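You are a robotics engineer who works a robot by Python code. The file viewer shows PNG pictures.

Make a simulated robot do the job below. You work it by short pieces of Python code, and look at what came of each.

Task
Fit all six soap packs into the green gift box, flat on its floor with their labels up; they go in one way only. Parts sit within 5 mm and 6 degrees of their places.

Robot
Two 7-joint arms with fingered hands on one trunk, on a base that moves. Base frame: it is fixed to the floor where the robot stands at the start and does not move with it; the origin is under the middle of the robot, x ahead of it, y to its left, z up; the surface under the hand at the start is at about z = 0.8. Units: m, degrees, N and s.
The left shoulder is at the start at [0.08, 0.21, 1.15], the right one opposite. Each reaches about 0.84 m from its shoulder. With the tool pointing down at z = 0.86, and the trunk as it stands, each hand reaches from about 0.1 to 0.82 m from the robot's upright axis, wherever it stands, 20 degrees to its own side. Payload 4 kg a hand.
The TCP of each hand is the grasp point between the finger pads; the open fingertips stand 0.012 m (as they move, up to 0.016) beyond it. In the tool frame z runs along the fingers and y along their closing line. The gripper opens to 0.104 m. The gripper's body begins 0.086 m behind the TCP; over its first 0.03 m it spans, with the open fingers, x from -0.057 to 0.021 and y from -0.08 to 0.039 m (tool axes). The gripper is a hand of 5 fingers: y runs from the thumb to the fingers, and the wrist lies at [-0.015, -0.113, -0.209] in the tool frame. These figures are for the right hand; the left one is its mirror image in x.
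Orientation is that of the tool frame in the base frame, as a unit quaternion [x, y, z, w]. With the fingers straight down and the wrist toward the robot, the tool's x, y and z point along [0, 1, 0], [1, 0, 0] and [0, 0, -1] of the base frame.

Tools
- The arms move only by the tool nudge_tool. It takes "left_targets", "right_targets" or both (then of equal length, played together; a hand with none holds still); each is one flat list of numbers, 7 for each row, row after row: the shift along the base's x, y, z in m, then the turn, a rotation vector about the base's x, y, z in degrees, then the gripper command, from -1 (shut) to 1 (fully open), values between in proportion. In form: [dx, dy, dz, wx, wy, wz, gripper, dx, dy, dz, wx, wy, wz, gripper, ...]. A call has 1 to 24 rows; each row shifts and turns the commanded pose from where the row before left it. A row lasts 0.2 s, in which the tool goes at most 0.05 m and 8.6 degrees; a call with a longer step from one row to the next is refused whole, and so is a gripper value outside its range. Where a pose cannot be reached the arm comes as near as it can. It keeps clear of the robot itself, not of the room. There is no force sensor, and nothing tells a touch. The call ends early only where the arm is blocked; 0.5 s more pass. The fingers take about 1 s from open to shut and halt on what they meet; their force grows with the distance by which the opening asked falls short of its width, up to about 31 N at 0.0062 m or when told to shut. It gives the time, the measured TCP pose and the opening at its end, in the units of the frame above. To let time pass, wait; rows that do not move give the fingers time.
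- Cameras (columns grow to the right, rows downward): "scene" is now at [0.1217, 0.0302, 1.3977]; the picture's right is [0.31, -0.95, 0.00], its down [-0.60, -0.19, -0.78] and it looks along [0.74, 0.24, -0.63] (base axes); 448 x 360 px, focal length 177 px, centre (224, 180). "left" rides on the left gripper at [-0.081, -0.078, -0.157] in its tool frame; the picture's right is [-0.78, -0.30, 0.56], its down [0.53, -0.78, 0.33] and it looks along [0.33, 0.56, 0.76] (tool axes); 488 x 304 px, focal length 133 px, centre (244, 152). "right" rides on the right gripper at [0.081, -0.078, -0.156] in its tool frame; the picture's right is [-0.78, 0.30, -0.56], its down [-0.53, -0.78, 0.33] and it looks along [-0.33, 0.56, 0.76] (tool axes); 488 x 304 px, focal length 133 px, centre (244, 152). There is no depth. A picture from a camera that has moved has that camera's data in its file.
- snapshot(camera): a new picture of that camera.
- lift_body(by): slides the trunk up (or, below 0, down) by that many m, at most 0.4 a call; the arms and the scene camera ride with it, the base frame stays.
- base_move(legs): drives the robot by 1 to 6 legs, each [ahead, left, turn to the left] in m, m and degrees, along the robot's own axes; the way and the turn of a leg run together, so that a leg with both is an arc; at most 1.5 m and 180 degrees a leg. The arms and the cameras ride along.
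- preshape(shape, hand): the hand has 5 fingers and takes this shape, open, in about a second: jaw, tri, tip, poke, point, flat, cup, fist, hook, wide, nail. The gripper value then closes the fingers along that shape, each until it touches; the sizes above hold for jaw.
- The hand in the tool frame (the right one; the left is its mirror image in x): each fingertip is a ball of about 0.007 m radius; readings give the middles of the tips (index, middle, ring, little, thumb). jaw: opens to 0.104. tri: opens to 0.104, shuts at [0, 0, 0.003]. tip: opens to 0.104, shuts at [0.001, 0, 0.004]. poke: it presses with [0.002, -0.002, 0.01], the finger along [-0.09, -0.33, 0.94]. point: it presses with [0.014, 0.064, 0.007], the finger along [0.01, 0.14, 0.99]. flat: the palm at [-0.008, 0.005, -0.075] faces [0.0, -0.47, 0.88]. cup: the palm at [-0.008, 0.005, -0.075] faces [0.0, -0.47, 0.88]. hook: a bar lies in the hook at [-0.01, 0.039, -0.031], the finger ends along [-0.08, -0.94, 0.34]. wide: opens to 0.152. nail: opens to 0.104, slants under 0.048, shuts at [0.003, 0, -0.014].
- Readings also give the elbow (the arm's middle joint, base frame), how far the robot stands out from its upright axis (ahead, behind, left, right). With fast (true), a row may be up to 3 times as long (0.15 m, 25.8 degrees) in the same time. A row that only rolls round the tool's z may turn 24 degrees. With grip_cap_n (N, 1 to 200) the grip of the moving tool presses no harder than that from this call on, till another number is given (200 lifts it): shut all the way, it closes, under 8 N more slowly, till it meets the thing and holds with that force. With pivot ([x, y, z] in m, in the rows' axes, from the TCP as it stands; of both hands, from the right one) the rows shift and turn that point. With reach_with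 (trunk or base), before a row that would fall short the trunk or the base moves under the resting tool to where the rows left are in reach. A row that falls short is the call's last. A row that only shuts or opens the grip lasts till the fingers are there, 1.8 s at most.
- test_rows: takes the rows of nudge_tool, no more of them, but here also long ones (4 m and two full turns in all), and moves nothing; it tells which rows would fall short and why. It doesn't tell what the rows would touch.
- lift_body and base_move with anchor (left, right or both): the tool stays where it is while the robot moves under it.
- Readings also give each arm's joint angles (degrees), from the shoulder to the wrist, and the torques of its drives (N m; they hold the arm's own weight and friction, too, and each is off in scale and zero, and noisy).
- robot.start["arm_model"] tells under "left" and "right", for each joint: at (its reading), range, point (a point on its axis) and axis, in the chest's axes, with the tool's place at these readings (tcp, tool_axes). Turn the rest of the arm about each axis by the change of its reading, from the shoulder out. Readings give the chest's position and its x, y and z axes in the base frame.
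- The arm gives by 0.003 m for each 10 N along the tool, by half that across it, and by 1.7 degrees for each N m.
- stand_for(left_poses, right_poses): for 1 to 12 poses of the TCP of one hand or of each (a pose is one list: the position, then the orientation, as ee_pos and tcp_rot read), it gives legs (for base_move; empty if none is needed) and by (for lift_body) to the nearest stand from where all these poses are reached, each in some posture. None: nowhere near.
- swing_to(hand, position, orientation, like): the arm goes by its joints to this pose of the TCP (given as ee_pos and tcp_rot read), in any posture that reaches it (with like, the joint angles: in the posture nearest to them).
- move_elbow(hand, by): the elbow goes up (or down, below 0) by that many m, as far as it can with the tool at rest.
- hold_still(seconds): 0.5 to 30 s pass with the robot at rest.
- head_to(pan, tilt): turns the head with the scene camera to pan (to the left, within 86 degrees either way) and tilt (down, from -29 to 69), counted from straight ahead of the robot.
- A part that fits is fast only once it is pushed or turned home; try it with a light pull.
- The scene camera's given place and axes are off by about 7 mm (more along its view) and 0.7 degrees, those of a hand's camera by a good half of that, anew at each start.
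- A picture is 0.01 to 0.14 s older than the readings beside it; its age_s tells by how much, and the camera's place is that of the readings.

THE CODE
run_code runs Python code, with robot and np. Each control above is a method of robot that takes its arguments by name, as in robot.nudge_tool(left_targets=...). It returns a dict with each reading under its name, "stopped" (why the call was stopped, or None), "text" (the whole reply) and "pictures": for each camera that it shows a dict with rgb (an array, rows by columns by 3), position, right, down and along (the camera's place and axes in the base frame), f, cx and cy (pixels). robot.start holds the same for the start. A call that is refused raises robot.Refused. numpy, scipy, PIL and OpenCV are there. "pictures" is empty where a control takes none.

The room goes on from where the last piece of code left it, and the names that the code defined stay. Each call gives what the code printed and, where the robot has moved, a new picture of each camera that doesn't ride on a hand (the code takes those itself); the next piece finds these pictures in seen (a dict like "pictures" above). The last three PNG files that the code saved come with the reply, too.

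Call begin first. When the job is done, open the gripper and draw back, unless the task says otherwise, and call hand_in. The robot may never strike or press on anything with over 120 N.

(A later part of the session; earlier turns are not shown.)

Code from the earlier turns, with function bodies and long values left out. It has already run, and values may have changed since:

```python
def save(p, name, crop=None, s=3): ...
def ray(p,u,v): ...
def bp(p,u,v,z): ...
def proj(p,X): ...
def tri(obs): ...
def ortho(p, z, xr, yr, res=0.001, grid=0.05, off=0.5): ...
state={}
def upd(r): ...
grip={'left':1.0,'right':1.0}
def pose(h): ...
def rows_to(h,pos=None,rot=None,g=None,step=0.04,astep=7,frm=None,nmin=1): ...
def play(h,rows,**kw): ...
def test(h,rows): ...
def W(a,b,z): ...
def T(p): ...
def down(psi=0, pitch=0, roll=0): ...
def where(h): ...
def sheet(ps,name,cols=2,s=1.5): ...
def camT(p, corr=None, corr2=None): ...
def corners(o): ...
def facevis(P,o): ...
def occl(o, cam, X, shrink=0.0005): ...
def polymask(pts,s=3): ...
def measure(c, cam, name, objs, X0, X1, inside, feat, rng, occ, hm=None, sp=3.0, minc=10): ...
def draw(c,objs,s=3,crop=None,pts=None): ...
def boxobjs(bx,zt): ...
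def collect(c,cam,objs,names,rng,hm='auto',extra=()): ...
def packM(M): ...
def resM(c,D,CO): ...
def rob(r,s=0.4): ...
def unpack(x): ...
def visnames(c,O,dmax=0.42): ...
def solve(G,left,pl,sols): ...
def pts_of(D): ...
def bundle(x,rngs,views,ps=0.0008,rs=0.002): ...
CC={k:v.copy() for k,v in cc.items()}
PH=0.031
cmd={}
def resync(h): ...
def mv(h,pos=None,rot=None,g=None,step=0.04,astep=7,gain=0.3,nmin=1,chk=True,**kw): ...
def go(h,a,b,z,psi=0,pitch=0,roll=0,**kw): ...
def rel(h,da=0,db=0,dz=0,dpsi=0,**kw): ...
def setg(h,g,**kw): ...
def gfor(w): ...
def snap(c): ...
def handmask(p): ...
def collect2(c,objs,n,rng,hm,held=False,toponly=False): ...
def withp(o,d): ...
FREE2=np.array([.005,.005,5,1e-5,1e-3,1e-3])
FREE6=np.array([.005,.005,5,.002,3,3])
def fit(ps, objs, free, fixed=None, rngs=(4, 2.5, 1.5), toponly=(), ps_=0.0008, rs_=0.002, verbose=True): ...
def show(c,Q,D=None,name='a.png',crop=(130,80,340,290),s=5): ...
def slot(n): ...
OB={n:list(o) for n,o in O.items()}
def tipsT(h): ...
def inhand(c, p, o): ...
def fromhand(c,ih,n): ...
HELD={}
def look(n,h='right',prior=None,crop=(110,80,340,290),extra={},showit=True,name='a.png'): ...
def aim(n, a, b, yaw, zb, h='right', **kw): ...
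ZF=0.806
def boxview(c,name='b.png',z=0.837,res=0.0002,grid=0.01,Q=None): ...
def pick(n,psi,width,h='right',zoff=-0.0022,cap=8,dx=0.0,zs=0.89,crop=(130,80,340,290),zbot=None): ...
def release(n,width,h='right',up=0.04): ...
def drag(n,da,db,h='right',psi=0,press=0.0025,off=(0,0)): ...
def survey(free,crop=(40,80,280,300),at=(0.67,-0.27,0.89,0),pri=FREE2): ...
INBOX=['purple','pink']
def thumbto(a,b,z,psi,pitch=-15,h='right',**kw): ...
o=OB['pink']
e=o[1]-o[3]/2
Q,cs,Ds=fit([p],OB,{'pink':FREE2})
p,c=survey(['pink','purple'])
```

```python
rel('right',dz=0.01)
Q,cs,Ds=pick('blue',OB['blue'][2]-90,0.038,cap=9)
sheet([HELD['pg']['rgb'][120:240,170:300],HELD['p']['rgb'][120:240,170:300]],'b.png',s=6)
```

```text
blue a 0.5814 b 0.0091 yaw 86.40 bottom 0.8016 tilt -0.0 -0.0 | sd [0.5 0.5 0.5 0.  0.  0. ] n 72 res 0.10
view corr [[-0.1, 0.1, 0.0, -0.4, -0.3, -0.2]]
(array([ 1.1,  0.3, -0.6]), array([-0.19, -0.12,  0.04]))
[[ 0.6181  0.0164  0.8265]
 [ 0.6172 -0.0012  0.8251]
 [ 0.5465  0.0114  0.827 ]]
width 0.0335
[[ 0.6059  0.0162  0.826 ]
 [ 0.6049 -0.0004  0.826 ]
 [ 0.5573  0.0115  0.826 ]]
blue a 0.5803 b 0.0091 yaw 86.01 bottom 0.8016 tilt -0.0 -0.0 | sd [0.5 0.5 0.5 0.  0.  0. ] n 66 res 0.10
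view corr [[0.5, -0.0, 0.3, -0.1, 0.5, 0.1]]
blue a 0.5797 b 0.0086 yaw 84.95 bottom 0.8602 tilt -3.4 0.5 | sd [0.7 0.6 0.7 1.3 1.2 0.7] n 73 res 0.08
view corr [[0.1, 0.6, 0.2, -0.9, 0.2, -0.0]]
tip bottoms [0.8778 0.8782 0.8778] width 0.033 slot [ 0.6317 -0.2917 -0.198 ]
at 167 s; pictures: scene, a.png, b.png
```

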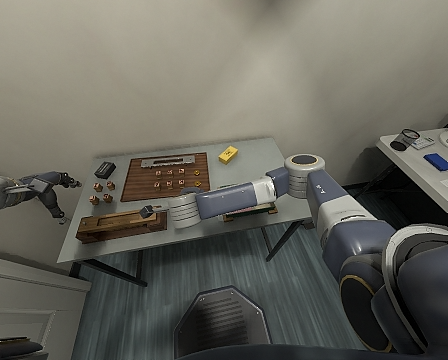

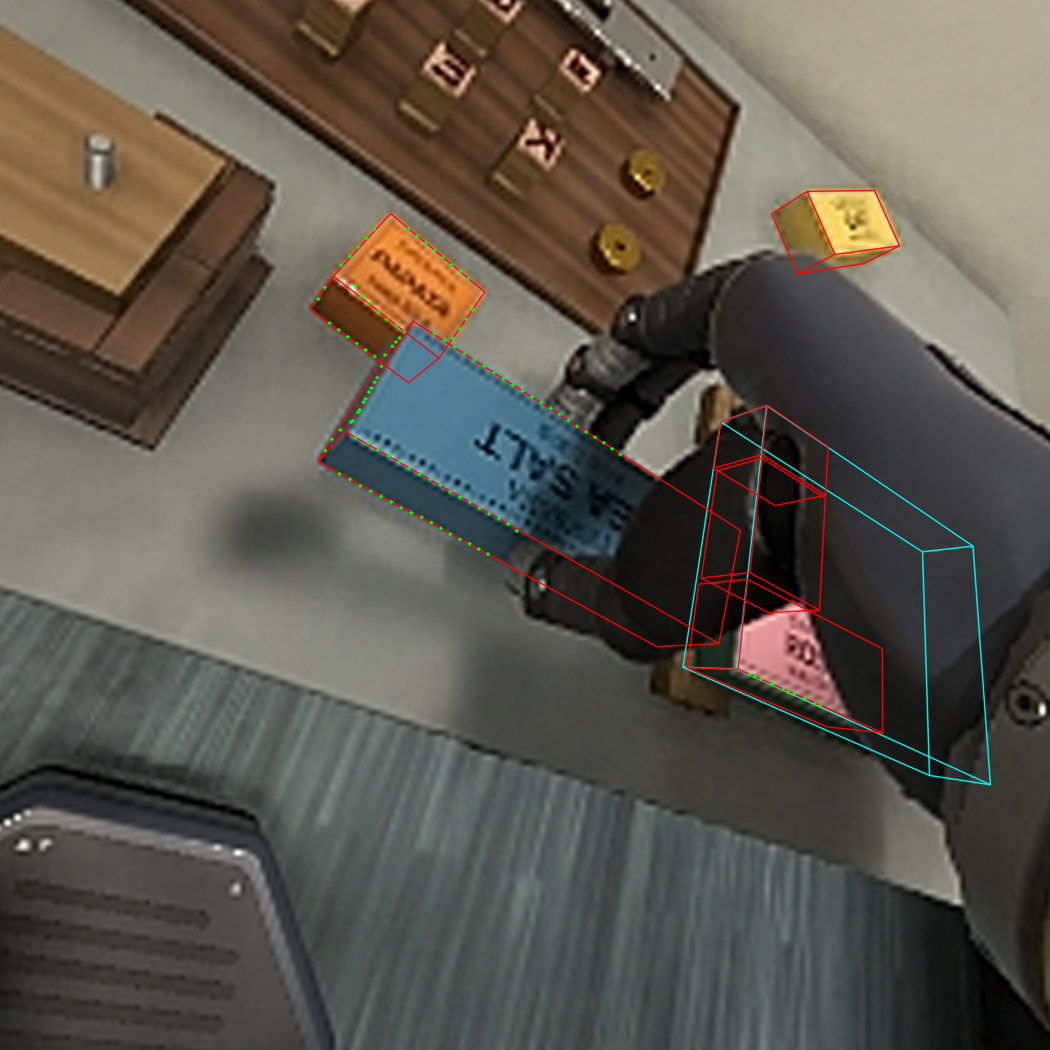

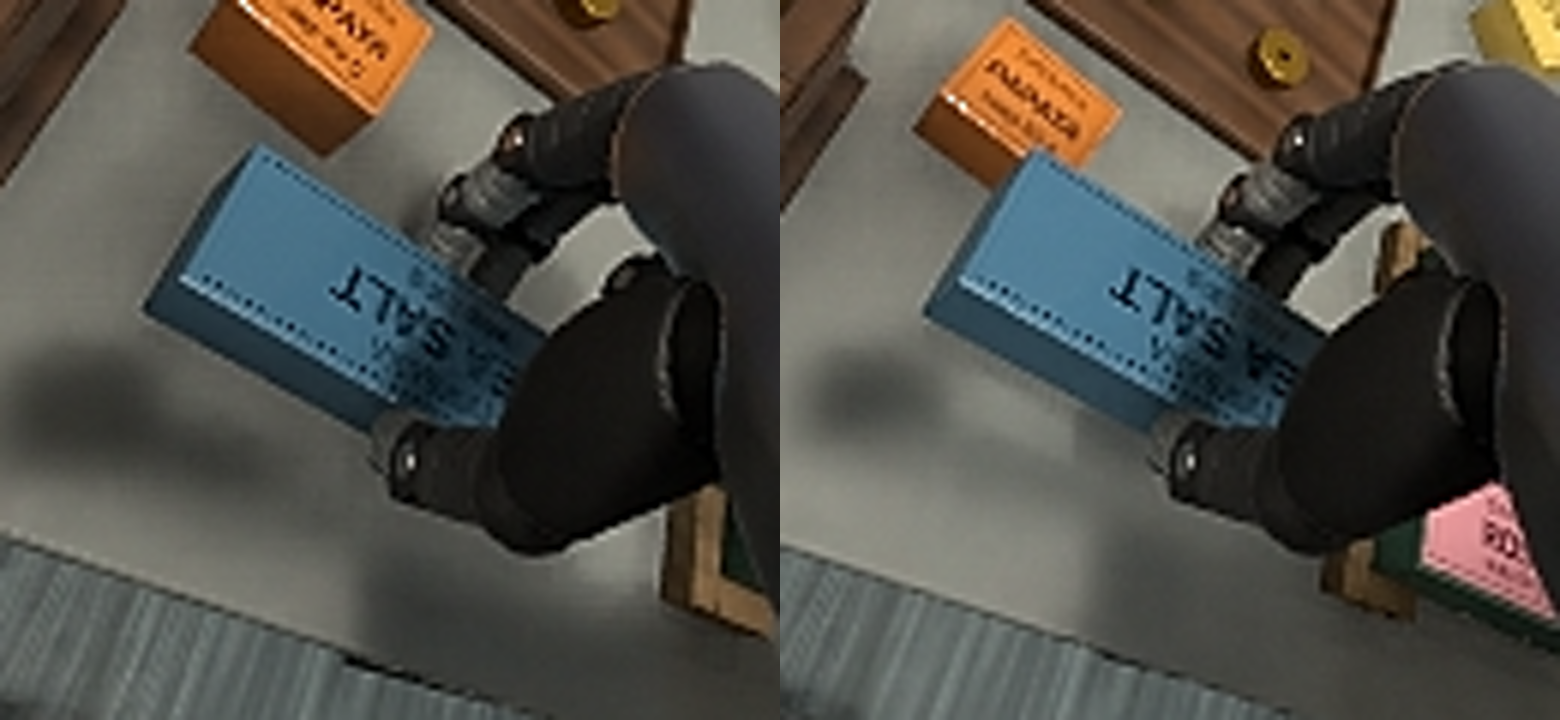

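```python
s=slot('blue'); tgt=(s[0],s[1]+0.004,s[2]+180)
rel('right',dz=0.012)
aim('blue',*tgt,0.872,step=0.02,astep=5); aim('blue',*tgt,0.852,step=0.008); print(state['err']); where('right')
Q,cs,Ds=look('blue',prior=FREE6)
resync('left')
go('left',0.70,0.02,0.97,0); where('left')
pl=snap('left'); save(pl,'b.png')
```

```text
(array([-0.3,  0.8, -0. ]), array([-0.01,  0.43, -0.47]))
right T [ 0.6307 -0.2848  0.8794] psi 90.8 z [-0.006  0.001 -1.   ] w 0.0336 J [57.6, 77.9, -103.4, 71.4, 121.3, -67.8, -87.7] elbow [ 0.374 -0.499  1.172]
blue a 0.6294 b -0.2877 yaw 179.87 bottom 0.8526 tilt 0.5 -2.0 | sd [0.5 0.7 0.8 1.3 0.7 1.3] n 69 res 0.09
view corr [[0.0, -0.0, -0.8, 0.9, 0.3, 0.1]]
tip bottoms [0.8682 0.8678 0.8687] width 0.0336 slot [ 0.6317 -0.2917 -0.198 ]
left T [0.7021 0.0205 0.9723] psi -0.1 z [-0.003 -0.002 -1.   ] w 0.1036 J [22.6, 64.8, -74.6, 93.1, 32.1, -87.0, 59.8] elbow [0.47  0.303 1.096]
at 176 s; pictures: scene, a.png, b.png
```

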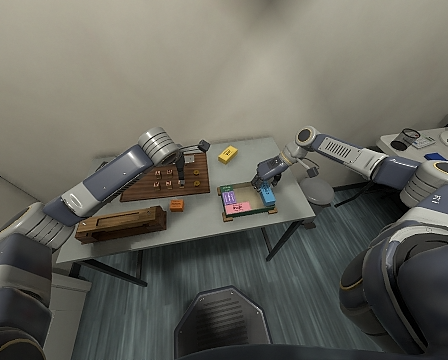

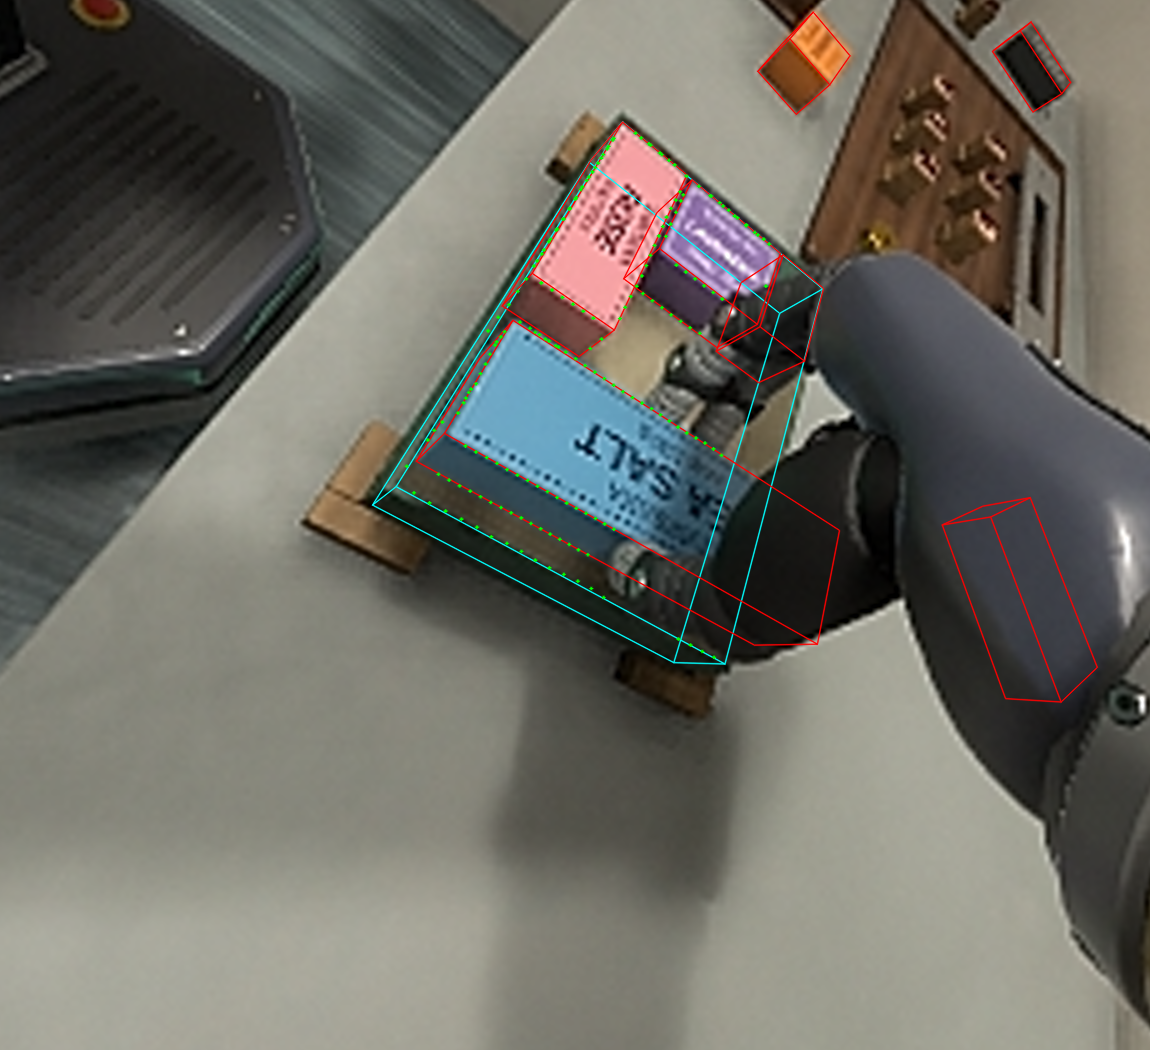

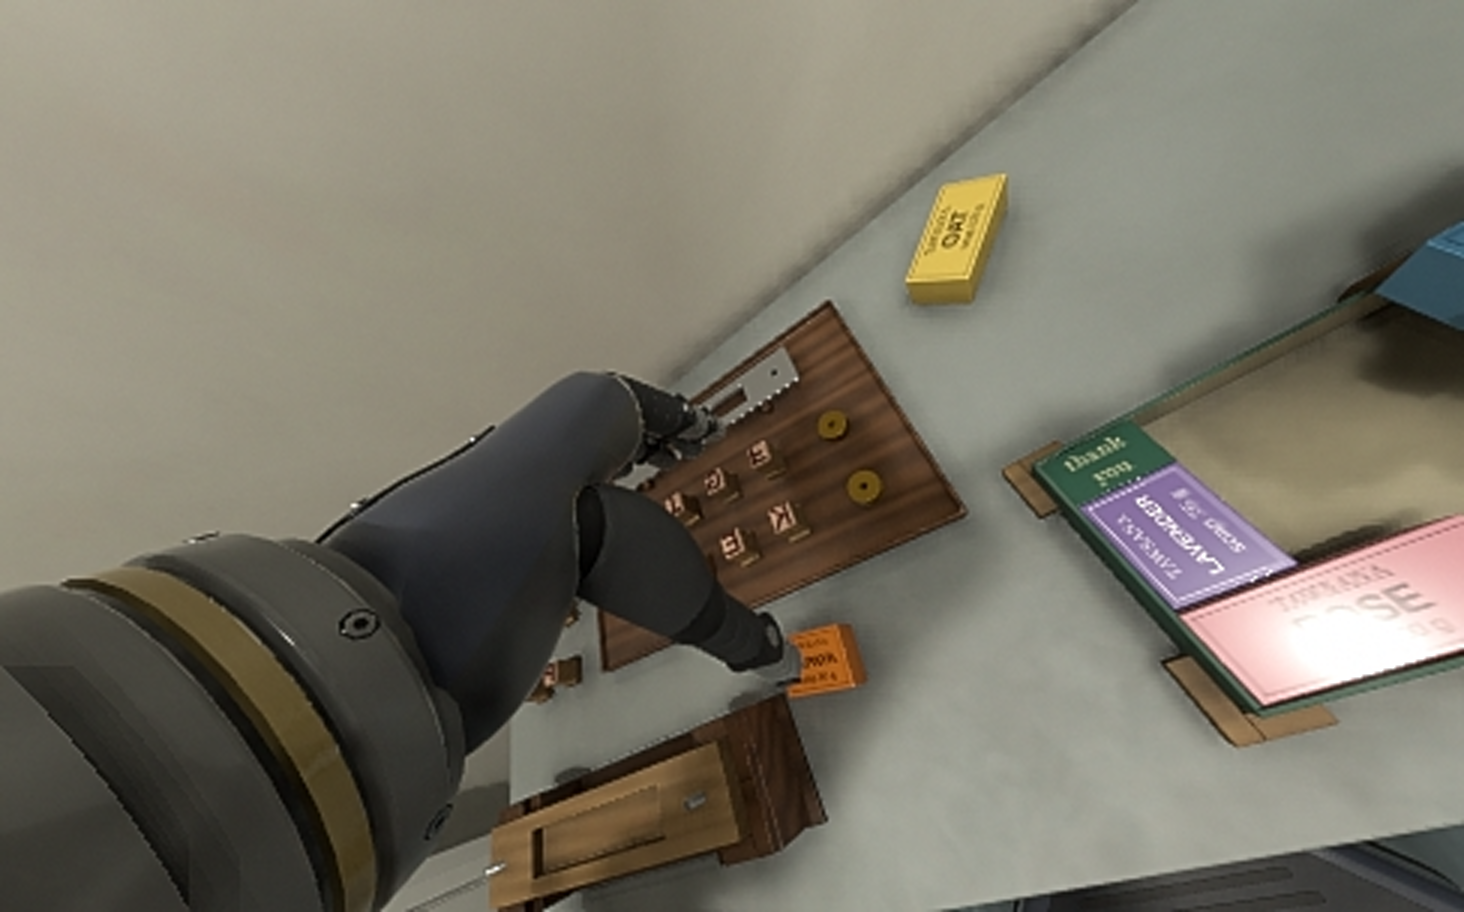

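```python
go('left',0.74,-0.07,0.92,-35); where('left')
pl=snap('left'); 
def fit2(n,pl,prior=FREE6,h='right',showit=True):
    p=snap(h); p['held']=True
    OB[n]=fromhand(camT(p,CC[h]),HELD['ih'],n)
    Q,cs,Ds=fit([p,pl],OB,{n:prior})
    HELD['ih']=inhand(cs[0],p,Q[n]); HELD['o']=Q[n]; HELD['cmd']=cmd[h]; HELD['p']=p; OB[n]=Q[n]
    print('tip bottoms',np.round(tipsT(h)[:,2]-0.007,4),'bottom corners',np.round(corners(Q[n])[:4],4).tolist())
    if showit:
        show(cs[0],Q,Ds[0],crop=(130,90,300,270)); show(cs[1],Q,Ds[1],name='b.png',crop=(270,40,488,280),s=4)
    return Q,cs,Ds
# first: left camera correction from the fixed things
Q,cs,Ds=fit([pl],OB,{},fixed=['box','inner','block','pink','purple','yellow','orange'],ps_=0.005,rs_=0.006,rngs=(6,4,2.5,1.5))
show(cs[0],Q,Ds[0],name='b.png',crop=(240,20,488,300),s=4)
```

```text
left T [ 0.7398 -0.0703  0.9199] psi -34.7 z [-0.005 -0.006 -1.   ] w 0.1036 J [12.9, 65.0, -75.2, 71.5, 48.6, -59.8, 22.3] elbow [0.49  0.262 1.097]
view corr [[2.3, -2.7, -0.7, -2.2, -7.6, 3.5]]
at 178 s; pictures: scene, b.png
```

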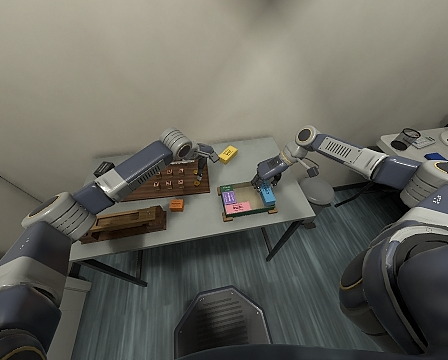

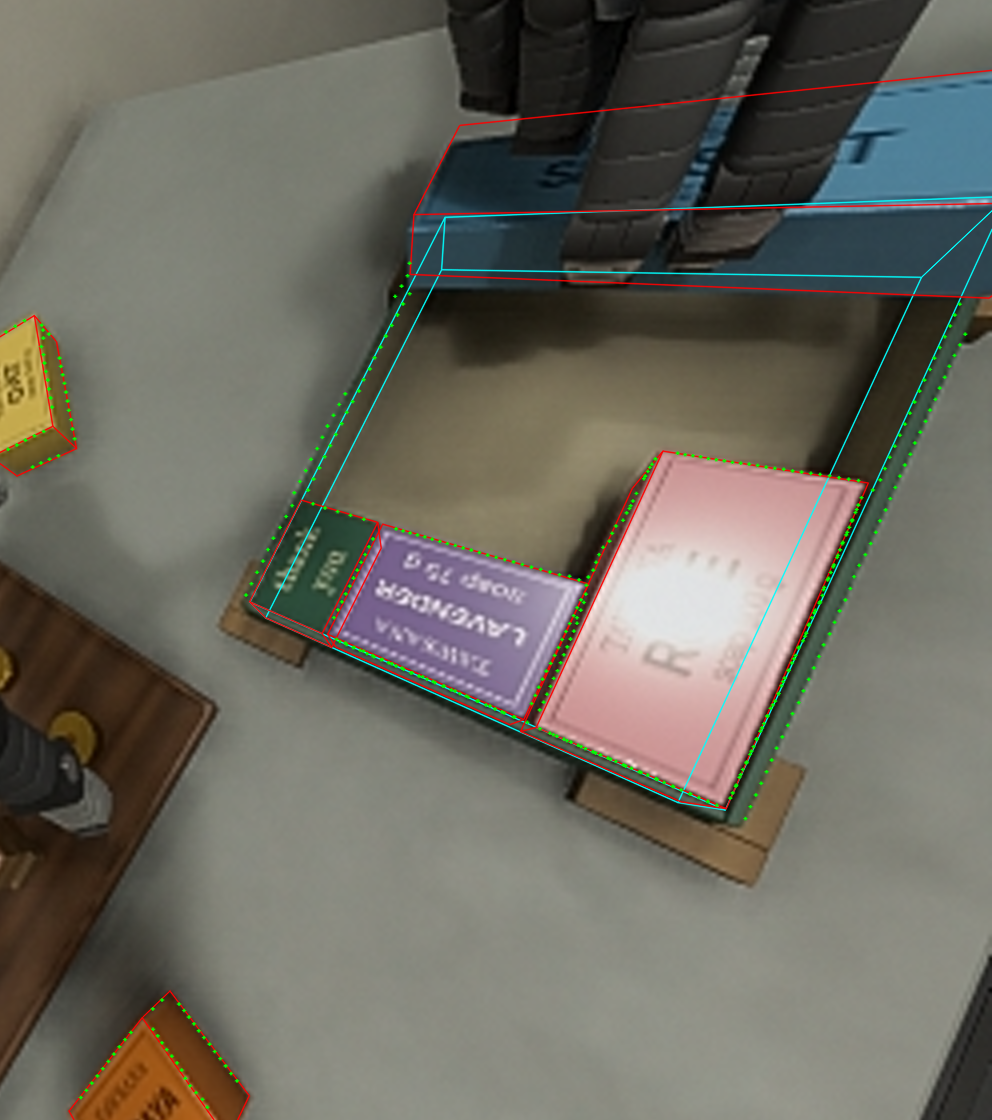

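```python
CC['left']=CC['left']+np.array([2.3,-2.7,-0.7,-2.2,-7.6,3.5])*1e-3
Q,cs,Ds=fit2('blue',pl)
```

```text
blue a 0.6297 b -0.2864 yaw -178.38 bottom 0.8506 tilt 0.3 -0.0 | sd [0.3 0.3 0.3 0.4 0.4 0.4] n 201 res 0.13
view corr [[-0.0, 0.4, -0.1, -0.1, -0.4, -0.1], [0.2, -0.0, -0.1, 0.1, -0.6, 0.3]]
tip bottoms [0.8684 0.8679 0.8689] bottom corners [[0.5662, -0.3072, 0.8505], [0.6943, -0.3036, 0.8505], [0.6933, -0.2654, 0.8508], [0.5651, -0.269, 0.8507]]
at 178 s; pictures: a.png, b.png
```

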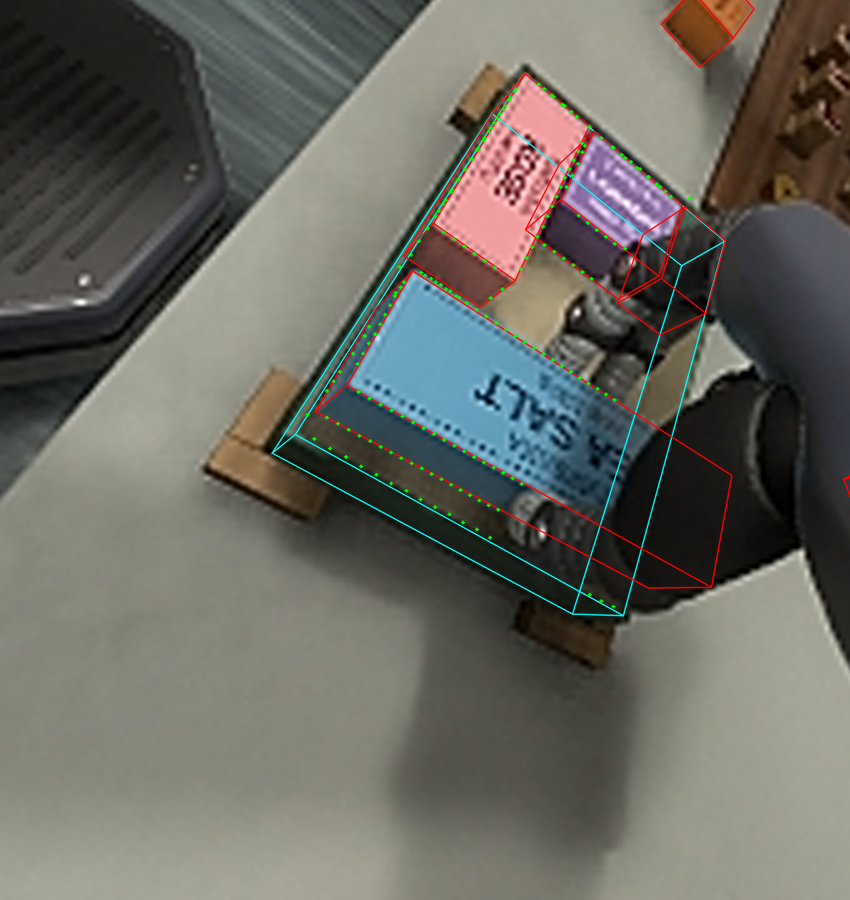

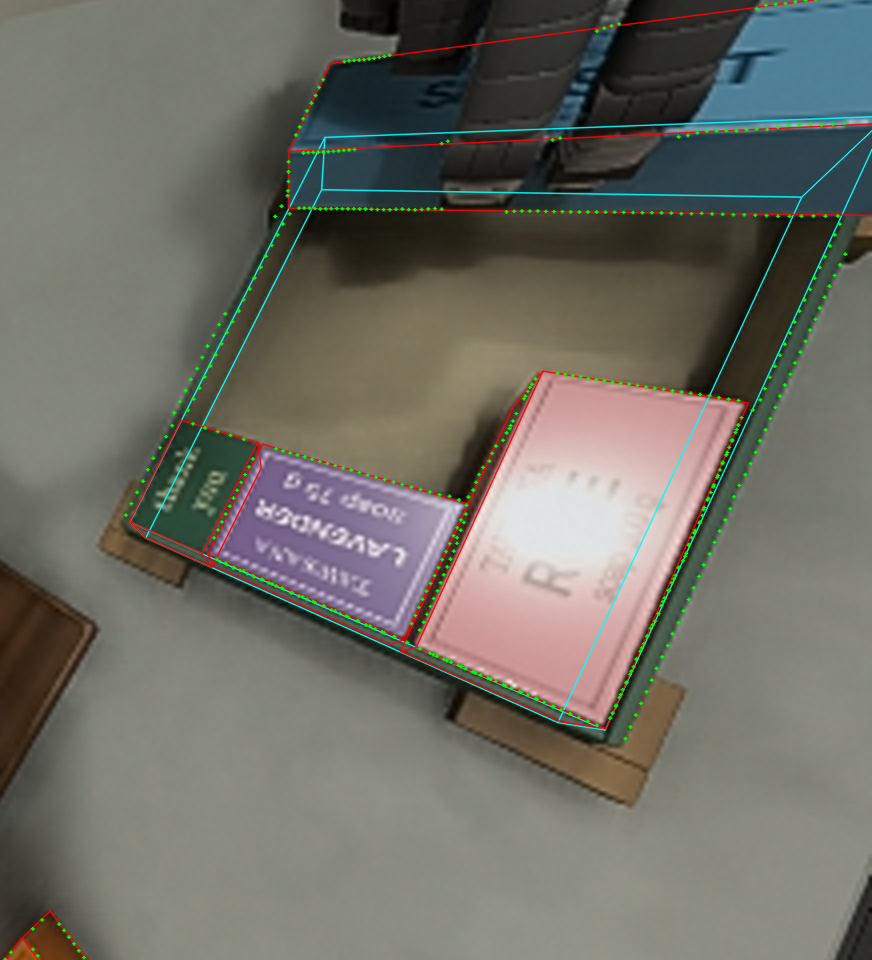

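```python
tgt=(s[0],s[1]+0.003,s[2]+180)
P2=np.array([.003,.003,3,.002,2,2])
aim('blue',*tgt,0.841,step=0.004); print(state['err'])
pl=snap('left'); Q,cs,Ds=fit2('blue',pl,P2)
print(corners(OB['inner'])[4:])
```

```text
(array([ 0.2,  1.5, -0.4]), array([0.18, 0.17, 0.18]))
blue a 0.6324 b -0.2882 yaw 179.83 bottom 0.8408 tilt 0.2 -0.6 | sd [0.3 0.3 0.3 0.4 0.4 0.4] n 190 res 0.13
view corr [[0.0, -0.7, -0.5, 2.4, -0.2, -0.5], [0.3, -0.2, 0.0, -0.1, -0.5, 0.6]]
tip bottoms [0.8582 0.8579 0.8586] bottom corners [[0.5684, -0.3071, 0.8401], [0.6966, -0.3075, 0.8414], [0.6967, -0.2693, 0.8415], [0.5685, -0.2689, 0.8402]]
[[ 0.5668 -0.1211  0.8368]
 [ 0.5662 -0.3118  0.8368]
 [ 0.6971 -0.3122  0.8368]
 [ 0.6978 -0.1216  0.8368]]
at 179 s; pictures: scene, a.png, b.png
```

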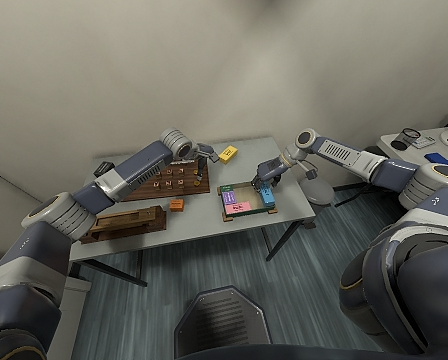

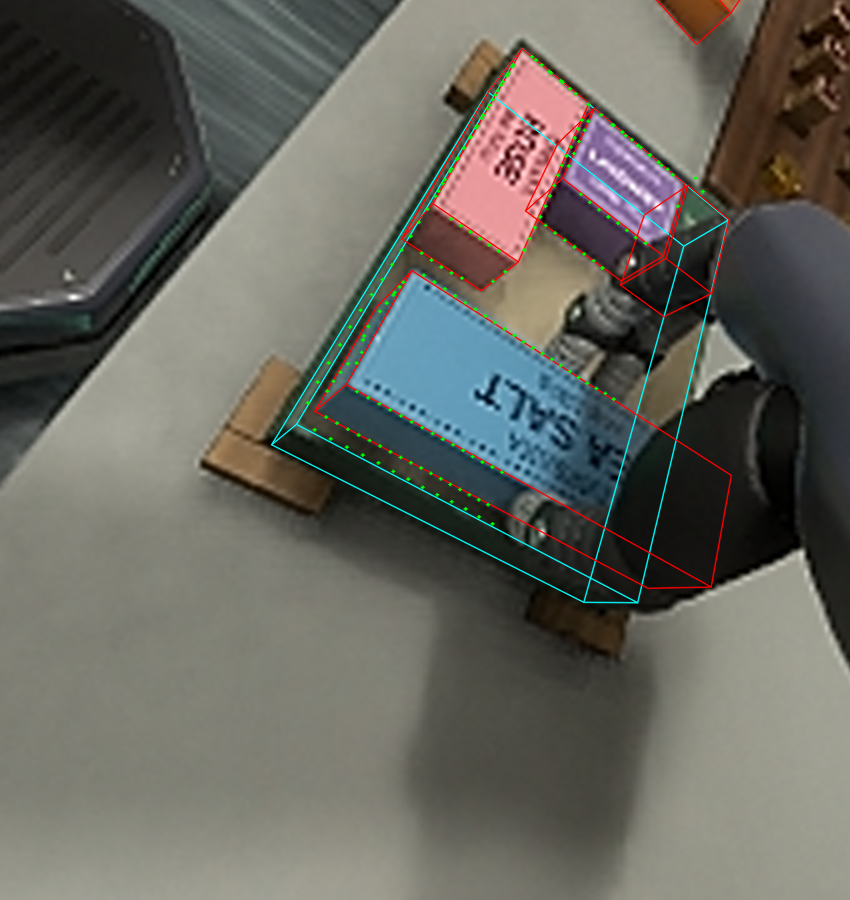

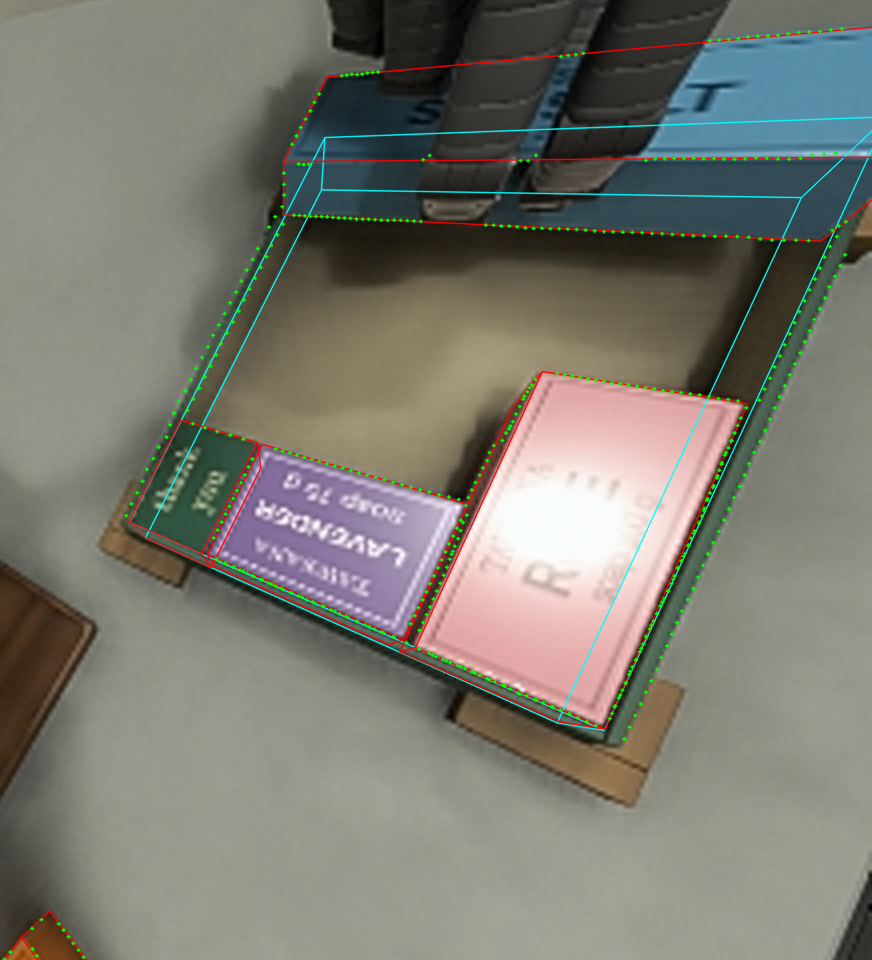

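```python
tgt=(s[0]-0.0001,s[1]+0.003,s[2]+180)
aim('blue',*tgt,0.8395,step=0.003)
aim('blue',*tgt,0.832,step=0.0025); print(state['err'],state['right_joint torques'])
pl=snap('left'); Q,cs,Ds=fit2('blue',pl,FREE6)
```

```text
(array([ 0.9,  0.7, -0.6]), array([0.06, 0.19, 0.1 ])) [0.51, 11.41, 4.3, 1.21, 1.11, 0.04, -0.07]
blue a 0.6319 b -0.2888 yaw 179.71 bottom 0.8318 tilt 0.8 -0.3 | sd [0.3 0.3 0.3 0.4 0.4 0.4] n 196 res 0.15
view corr [[0.4, -0.0, 0.4, 0.2, -0.4, -0.9], [0.4, -0.1, -0.1, 0.0, -0.6, 0.9]]
tip bottoms [0.8492 0.8488 0.8496] bottom corners [[0.5678, -0.3073, 0.8312], [0.696, -0.308, 0.8319], [0.6962, -0.2698, 0.8325], [0.568, -0.2691, 0.8317]]
at 181 s; pictures: scene, a.png, b.png
```

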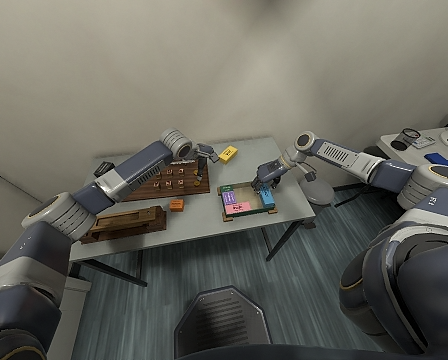

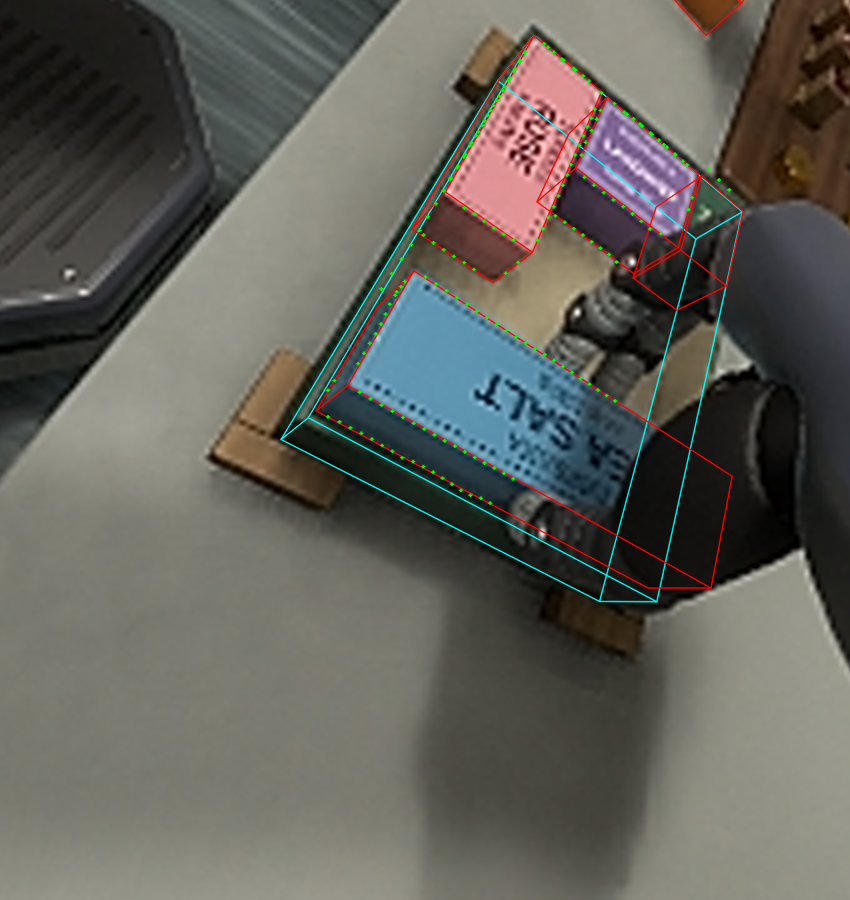

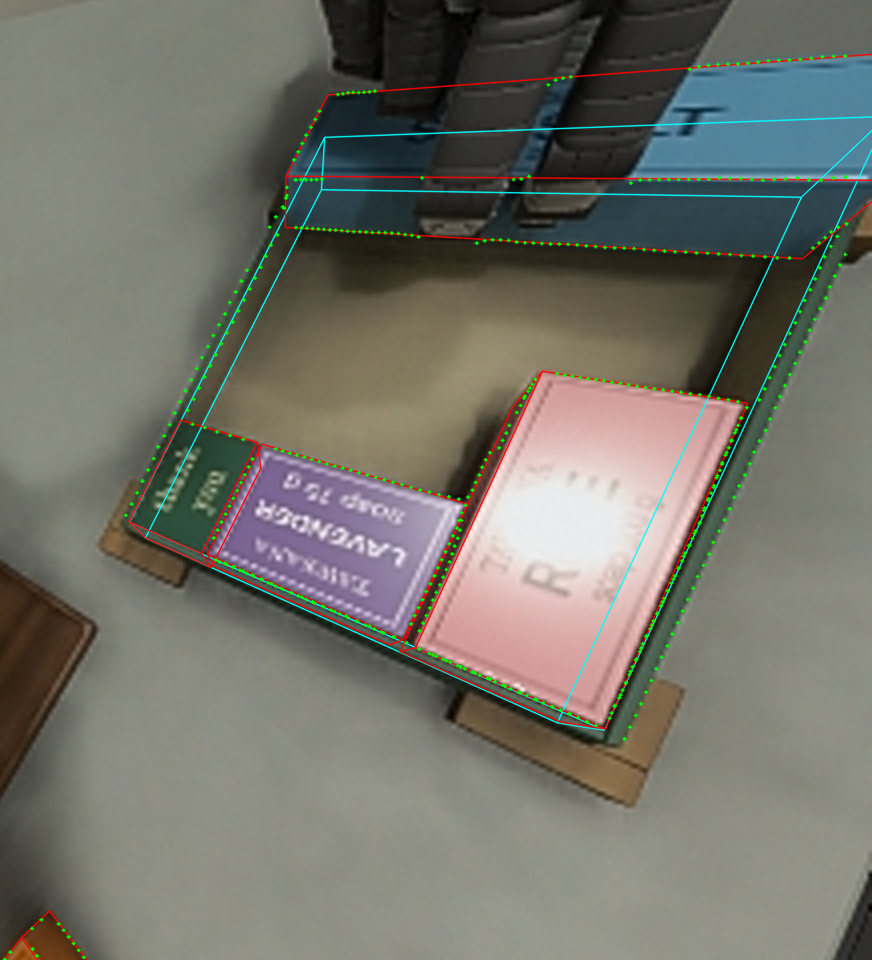

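```python
aim('blue',s[0],s[1]-0.0005,s[2]+180,0.821,step=0.003); print(state['err'],state['right_joint torques'])
pl=snap('left'); Q,cs,Ds=fit2('blue',pl,FREE6,showit=False)
p1=release('blue',0.038)
pl=snap('left'); p=snap('right')
Q,cs,Ds=fit([p,p1,pl],OB,{'blue':np.array([.004,.004,4,.002,2,2])})
show(cs[2],Q,Ds[2],name='a.png',crop=(270,40,488,280),s=4); boxview(cs[2]);
```

```text
(array([ 0.1,  1.2, -0.1]), array([0.18, 0.17, 0.  ])) [1.23, 11.98, 3.62, 1.49, 0.9, -0.14, 0.01]
blue a 0.6313 b -0.2913 yaw 180.23 bottom 0.8207 tilt -0.1 3.9 | sd [0.2 0.3 0.4 0.4 0.4 0.4] n 178 res 0.14
view corr [[0.3, -0.5, 0.3, 0.8, -0.2, -0.7], [0.2, -0.0, 0.1, -0.6, -0.9, -0.1]]
tip bottoms [0.8389 0.8394 0.8393] bottom corners [[0.5663, -0.3107, 0.8251], [0.6942, -0.3102, 0.8164], [0.6941, -0.272, 0.8163], [0.5662, -0.2725, 0.8251]]
widths 0.0336 0.0472
blue a 0.6306 b -0.2908 yaw 180.53 bottom 0.8048 tilt -0.2 -0.2 | sd [0.2 0.2 0.2 0.3 0.4 0.3] n 280 res 0.13
view corr [[-0.4, -1.0, 0.1, 1.7, -0.9, -0.2], [0.7, -0.8, 0.5, 1.2, 0.5, -0.5], [0.1, 0.3, 0.1, -0.4, -0.7, 0.1]]
at 185 s; pictures: scene, a.png, b.png
```

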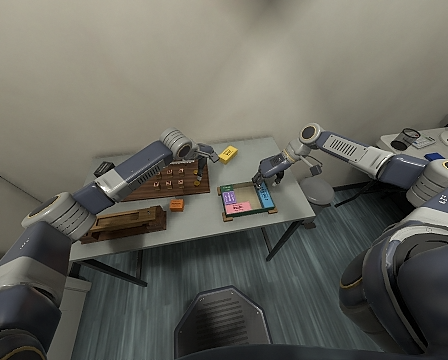

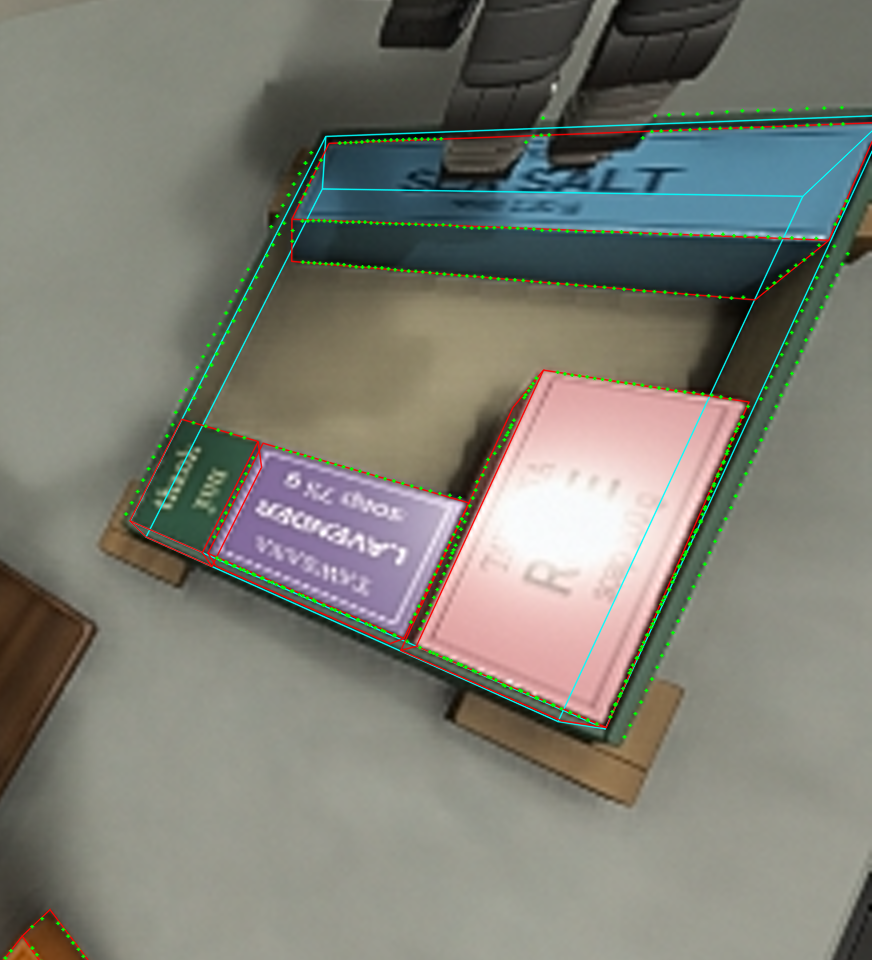

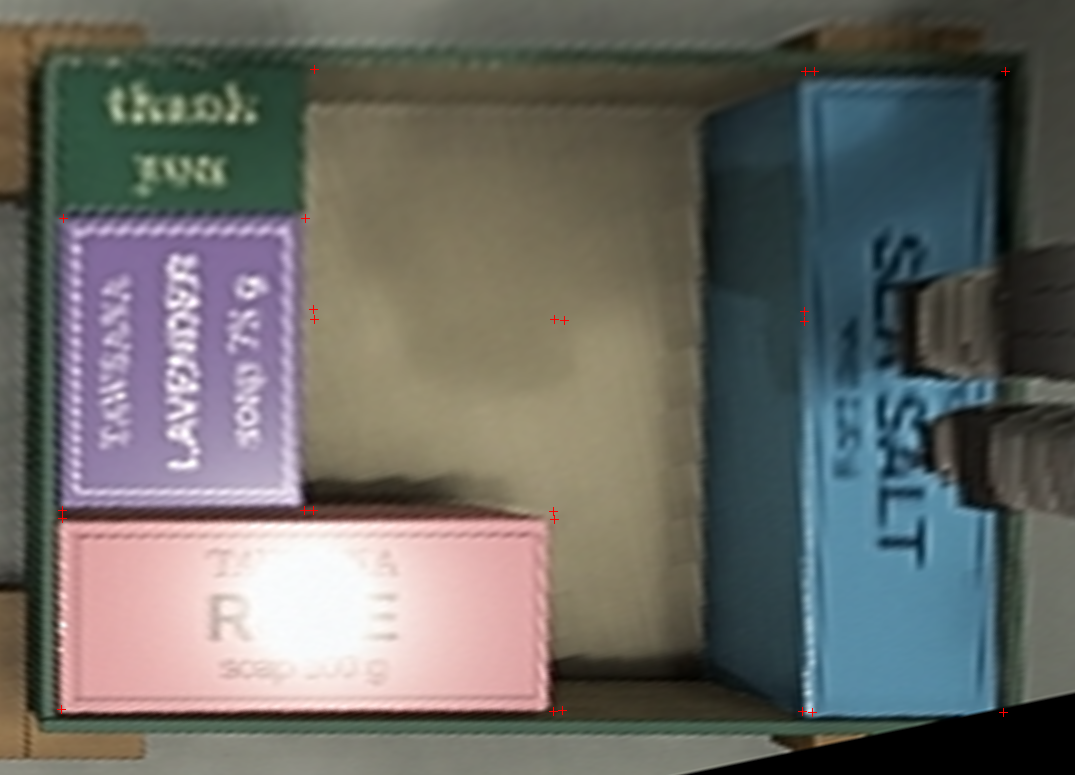

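```python
OB['blue']=Q['blue'][:5]+[0.805,0.805+PH]; INBOX.append('blue'); ZF=0.8053
for n in ('pink','purple'): OB[n][5:7]=[ZF,ZF+PH]
def fingersto(a,b,z,psi,pitch=15,h='right',**kw):
    t=np.array(state[h+'_fingertips'])[:2].mean(0); d=T(down(psi,pitch).apply(t))
    return go(h,a-d[0],b-d[1],z-d[2],psi,pitch,**kw)
setg('right',gfor(0.066),grip_cap_n=8)
o=OB['blue']; e=o[1]+o[4]/2
fingersto(o[0],e+0.013,0.865,90)
fingersto(o[0],e+0.013,0.829,90,step=0.008); print(tipsT('right'),state['err']); where('right')
t=tipsT('right'); d=(-0.3120+0.0382+0.007-0.0008)-t[:2,1].mean(); print('push',d)
rel('right',db=d,step=0.002,gain=0); print(tipsT('right'),state['err'])
rel('right',db=0.005,gain=0); rel('right',dz=0.05,step=0.012)
pl=snap('left'); p=snap('right')
Q,cs,Ds=fit([p,pl],OB,{'blue':FREE2}); boxview(cs[1]); OB['blue']=Q['blue']
```

```text
[[ 0.6201 -0.2577  0.8296]
 [ 0.6382 -0.2569  0.8298]
 [ 0.6295 -0.3354  0.8516]] (array([-1.3,  1.4,  0.7]), array([0.03, 0.48, 0.08]))
right T [ 0.6291 -0.2945  0.8436] psi 90.2 z [-0.008 -0.258 -0.966] w 0.0661 J [52.1, 81.9, -112.1, 75.6, 110.4, -59.2, -74.9] elbow [ 0.404 -0.486  1.195]
push -0.010279170286845996
[[ 0.622  -0.2669  0.8286]
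 [ 0.6395 -0.2668  0.8281]
 [ 0.6313 -0.3468  0.8505]] (array([ 0.9, -0.2, -0.6]), array([-0.  ,  0.22,  0.07]))
blue a 0.6310 b -0.2917 yaw 179.50 bottom 0.8050 tilt -0.0 -0.0 | sd [0.2 0.2 0.2 0.  0.  0. ] n 230 res 0.14
view corr [[0.1, -1.2, 0.9, 1.7, -0.3, -0.9], [-0.2, 1.3, 0.3, 0.9, -0.1, 0.4]]
at 193 s; pictures: scene, b.png
```

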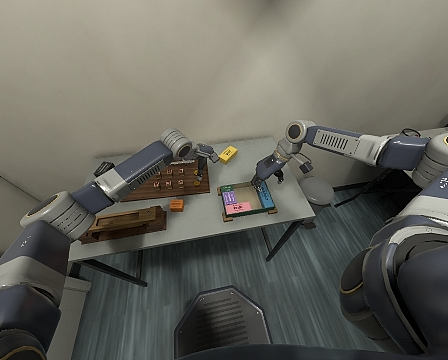

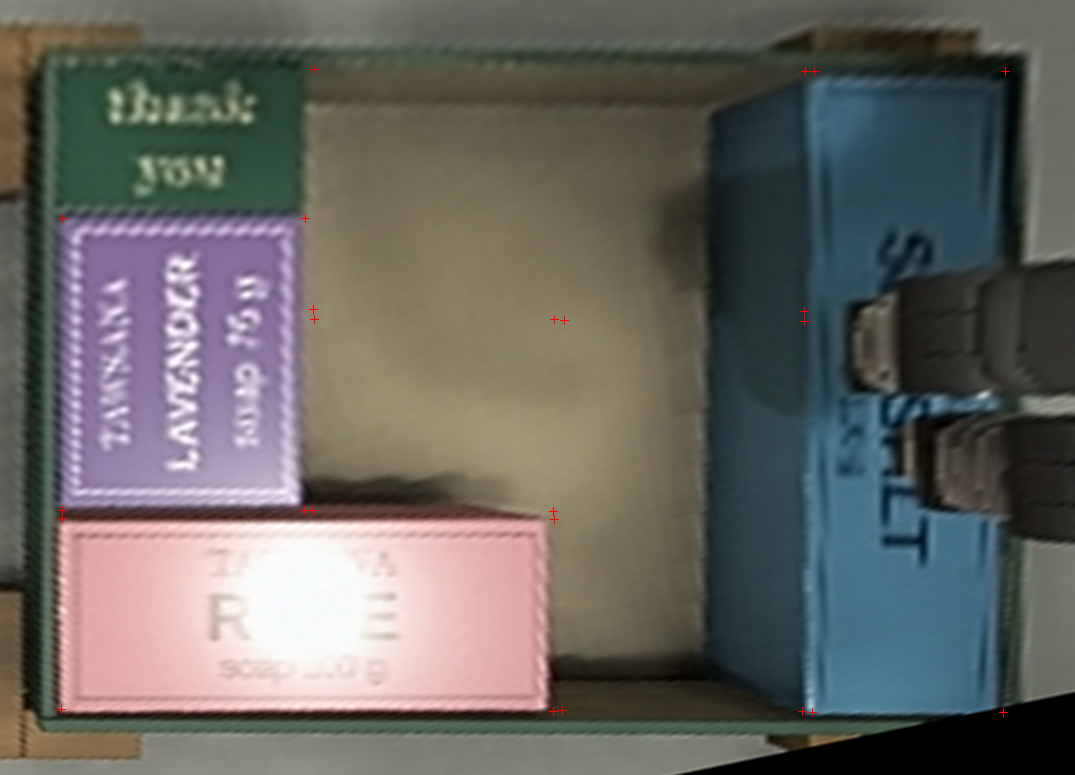

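```python
go('left',0.70,0.20,0.98,-10)
go('right',0.72,-0.27,0.91,41)
def reach(h,a,b,z,psi):
    d=W(a,b,z)-cmd[h][0]; w=np.degrees((down(psi)*cmd[h][1].inv()).as_rotvec())
    print(h,psi,test(h,[list(d)+list(w)+[grip[h]]])['text'])
o=OB['yellow']; reach('right',o[0],o[1],0.83,o[2]+90)
o=OB['black']
for psi in (-22,-112,68): reach('left',o[0],o[1],0.83,psi)
where('right'); print(state['trunk travel left (down, up)'],state['chest position'])
```

```text
right 41.20764457340252 right hand would fall short: row 1 (row 1: joint 4 at its end (1 is at the shoulder); short by 0.023 m and 0.0 degrees; the last pose is in reach with the trunk moved by -0.1 m; with reach_with the robot looks for a place from which the rows are in reach)
right fingertips at the last pose, as now bent (base frame): [[0.922, 0.167, 0.826], [0.938, 0.16, 0.826], [0.928, 0.111, 0.885], [0.938, 0.104, 0.892], [0.891, 0.093, 0.827]]
left -22 left hand would fall short: row 1 (row 1: joint 4 at its end (1 is at the shoulder); short by 0.064 m and 3.0 degrees; no clear posture reaches the last pose from here; it does with the base 0.1 m ahead and 0.0 to the left and the trunk moved by -0.15; with reach_with the robot looks for a place from which the rows are in reach)
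left fingertips at the last pose, as now bent (base frame): [[0.77, 0.677, 0.828], [0.771, 0.694, 0.827], [0.772, 0.711, 0.831], [0.77, 0.726, 0.85], [0.653, 0.686, 0.829]]
left -112 left hand would fall short: row 1 (row 1: joint 4 at its end (1 is at the shoulder); short by 0.15 m and 47.0 degrees; no clear posture reaches the last pose from here; it does with the base 0.3 m ahead and 0.0 to the left and the trunk moved by -0.15; with reach_with the robot looks for a place from which the rows are in reach)
left fingertips at the last pose, as now bent (base frame): [[0.704, 0.626, 0.828], [0.721, 0.625, 0.827], [0.738, 0.624, 0.831], [0.753, 0.626, 0.85], [0.713, 0.743, 0.829]]
left 68 left hand would fall short: row 1 (row 1: joint 4 at its end (1 is at the shoulder); short by 0.046 m and 11.0 degrees; no clear posture reaches the last pose from here; it does with the base 0.1 m ahead and 0.0 to the left and the trunk moved by -0.15; with reach_with the robot looks for a place from which the rows are in reach)
left fingertips at the last pose, as now bent (base frame): [[0.719, 0.742, 0.828], [0.702, 0.744, 0.827], [0.685, 0.745, 0.831], [0.67, 0.742, 0.85], [0.71, 0.625, 0.829]]
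right T [ 0.7202 -0.2687  0.9092] psi 40.7 z [-0.002  0.004 -1.   ] w 0.0679 J [53.7, 88.6, -111.2, 79.1, 109.7, -34.0, -26.6] elbow [ 0.394 -0.494  1.23 ]
[-0.604, 0.236] [0.157, 0.0253, 1.2293]
at 197 s; pictures: scene
```

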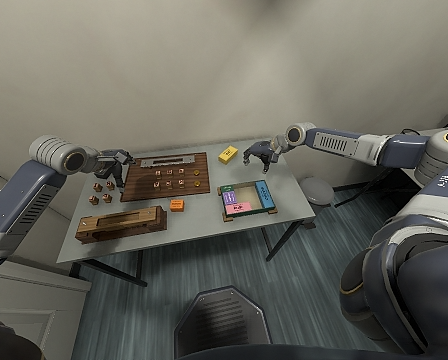

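```python
go('right',0.64,-0.30,0.96,20); go('left',0.62,0.22,1.03,0)
upd(robot.base_move(legs=[[0.08,0,0]])); upd(robot.lift_body(by=-0.04))
resync('right'); resync('left'); print(state['robot x, y, heading'],T(list(state['robot x, y, heading'][:2])+[0])); where('right'); where('left')
go('right',0.69,-0.29,0.90,0); p=snap('right')
Q,cs,Ds=fit([p],OB,{},ps_=0.004,rs_=0.005,rngs=(5,3,1.5),toponly=INBOX); boxview(cs[0])
print(cs[0]['position']-camT(p,CC['right'])['position'])
o=OB['yellow']; reach('right',o[0],o[1],0.83,o[2]+90)
```

```text
[0.2275, 0.0531, 20.2] [ 0.2318 -0.0291  0.    ]
right T [ 0.7202 -0.2997  0.9187] psi 19.9 z [ 0.004 -0.001 -1.   ] w 0.0679 J [74.6, 76.6, -93.1, 106.5, 66.9, -54.6, 15.1] elbow [ 0.372 -0.528  1.121]
left T [0.7018 0.2187 0.9915] psi -0.2 z [-0.001 -0.003 -1.   ] w 0.1036 J [65.2, 65.9, -70.8, 117.3, 50.7, -88.7, 38.5] elbow [0.411 0.434 1.063]
view corr [[-1.3, 0.8, -0.3, 4.1, 2.3, 0.9]]
[-0.0012  0.0006 -0.0008]
right 41.20764457340252 every row is in reach
right fingertips at the last pose, as now bent (base frame): [[0.923, 0.168, 0.827], [0.938, 0.16, 0.827], [0.929, 0.112, 0.886], [0.938, 0.105, 0.893], [0.892, 0.094, 0.828]]
at 204 s; pictures: scene, b.png
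```

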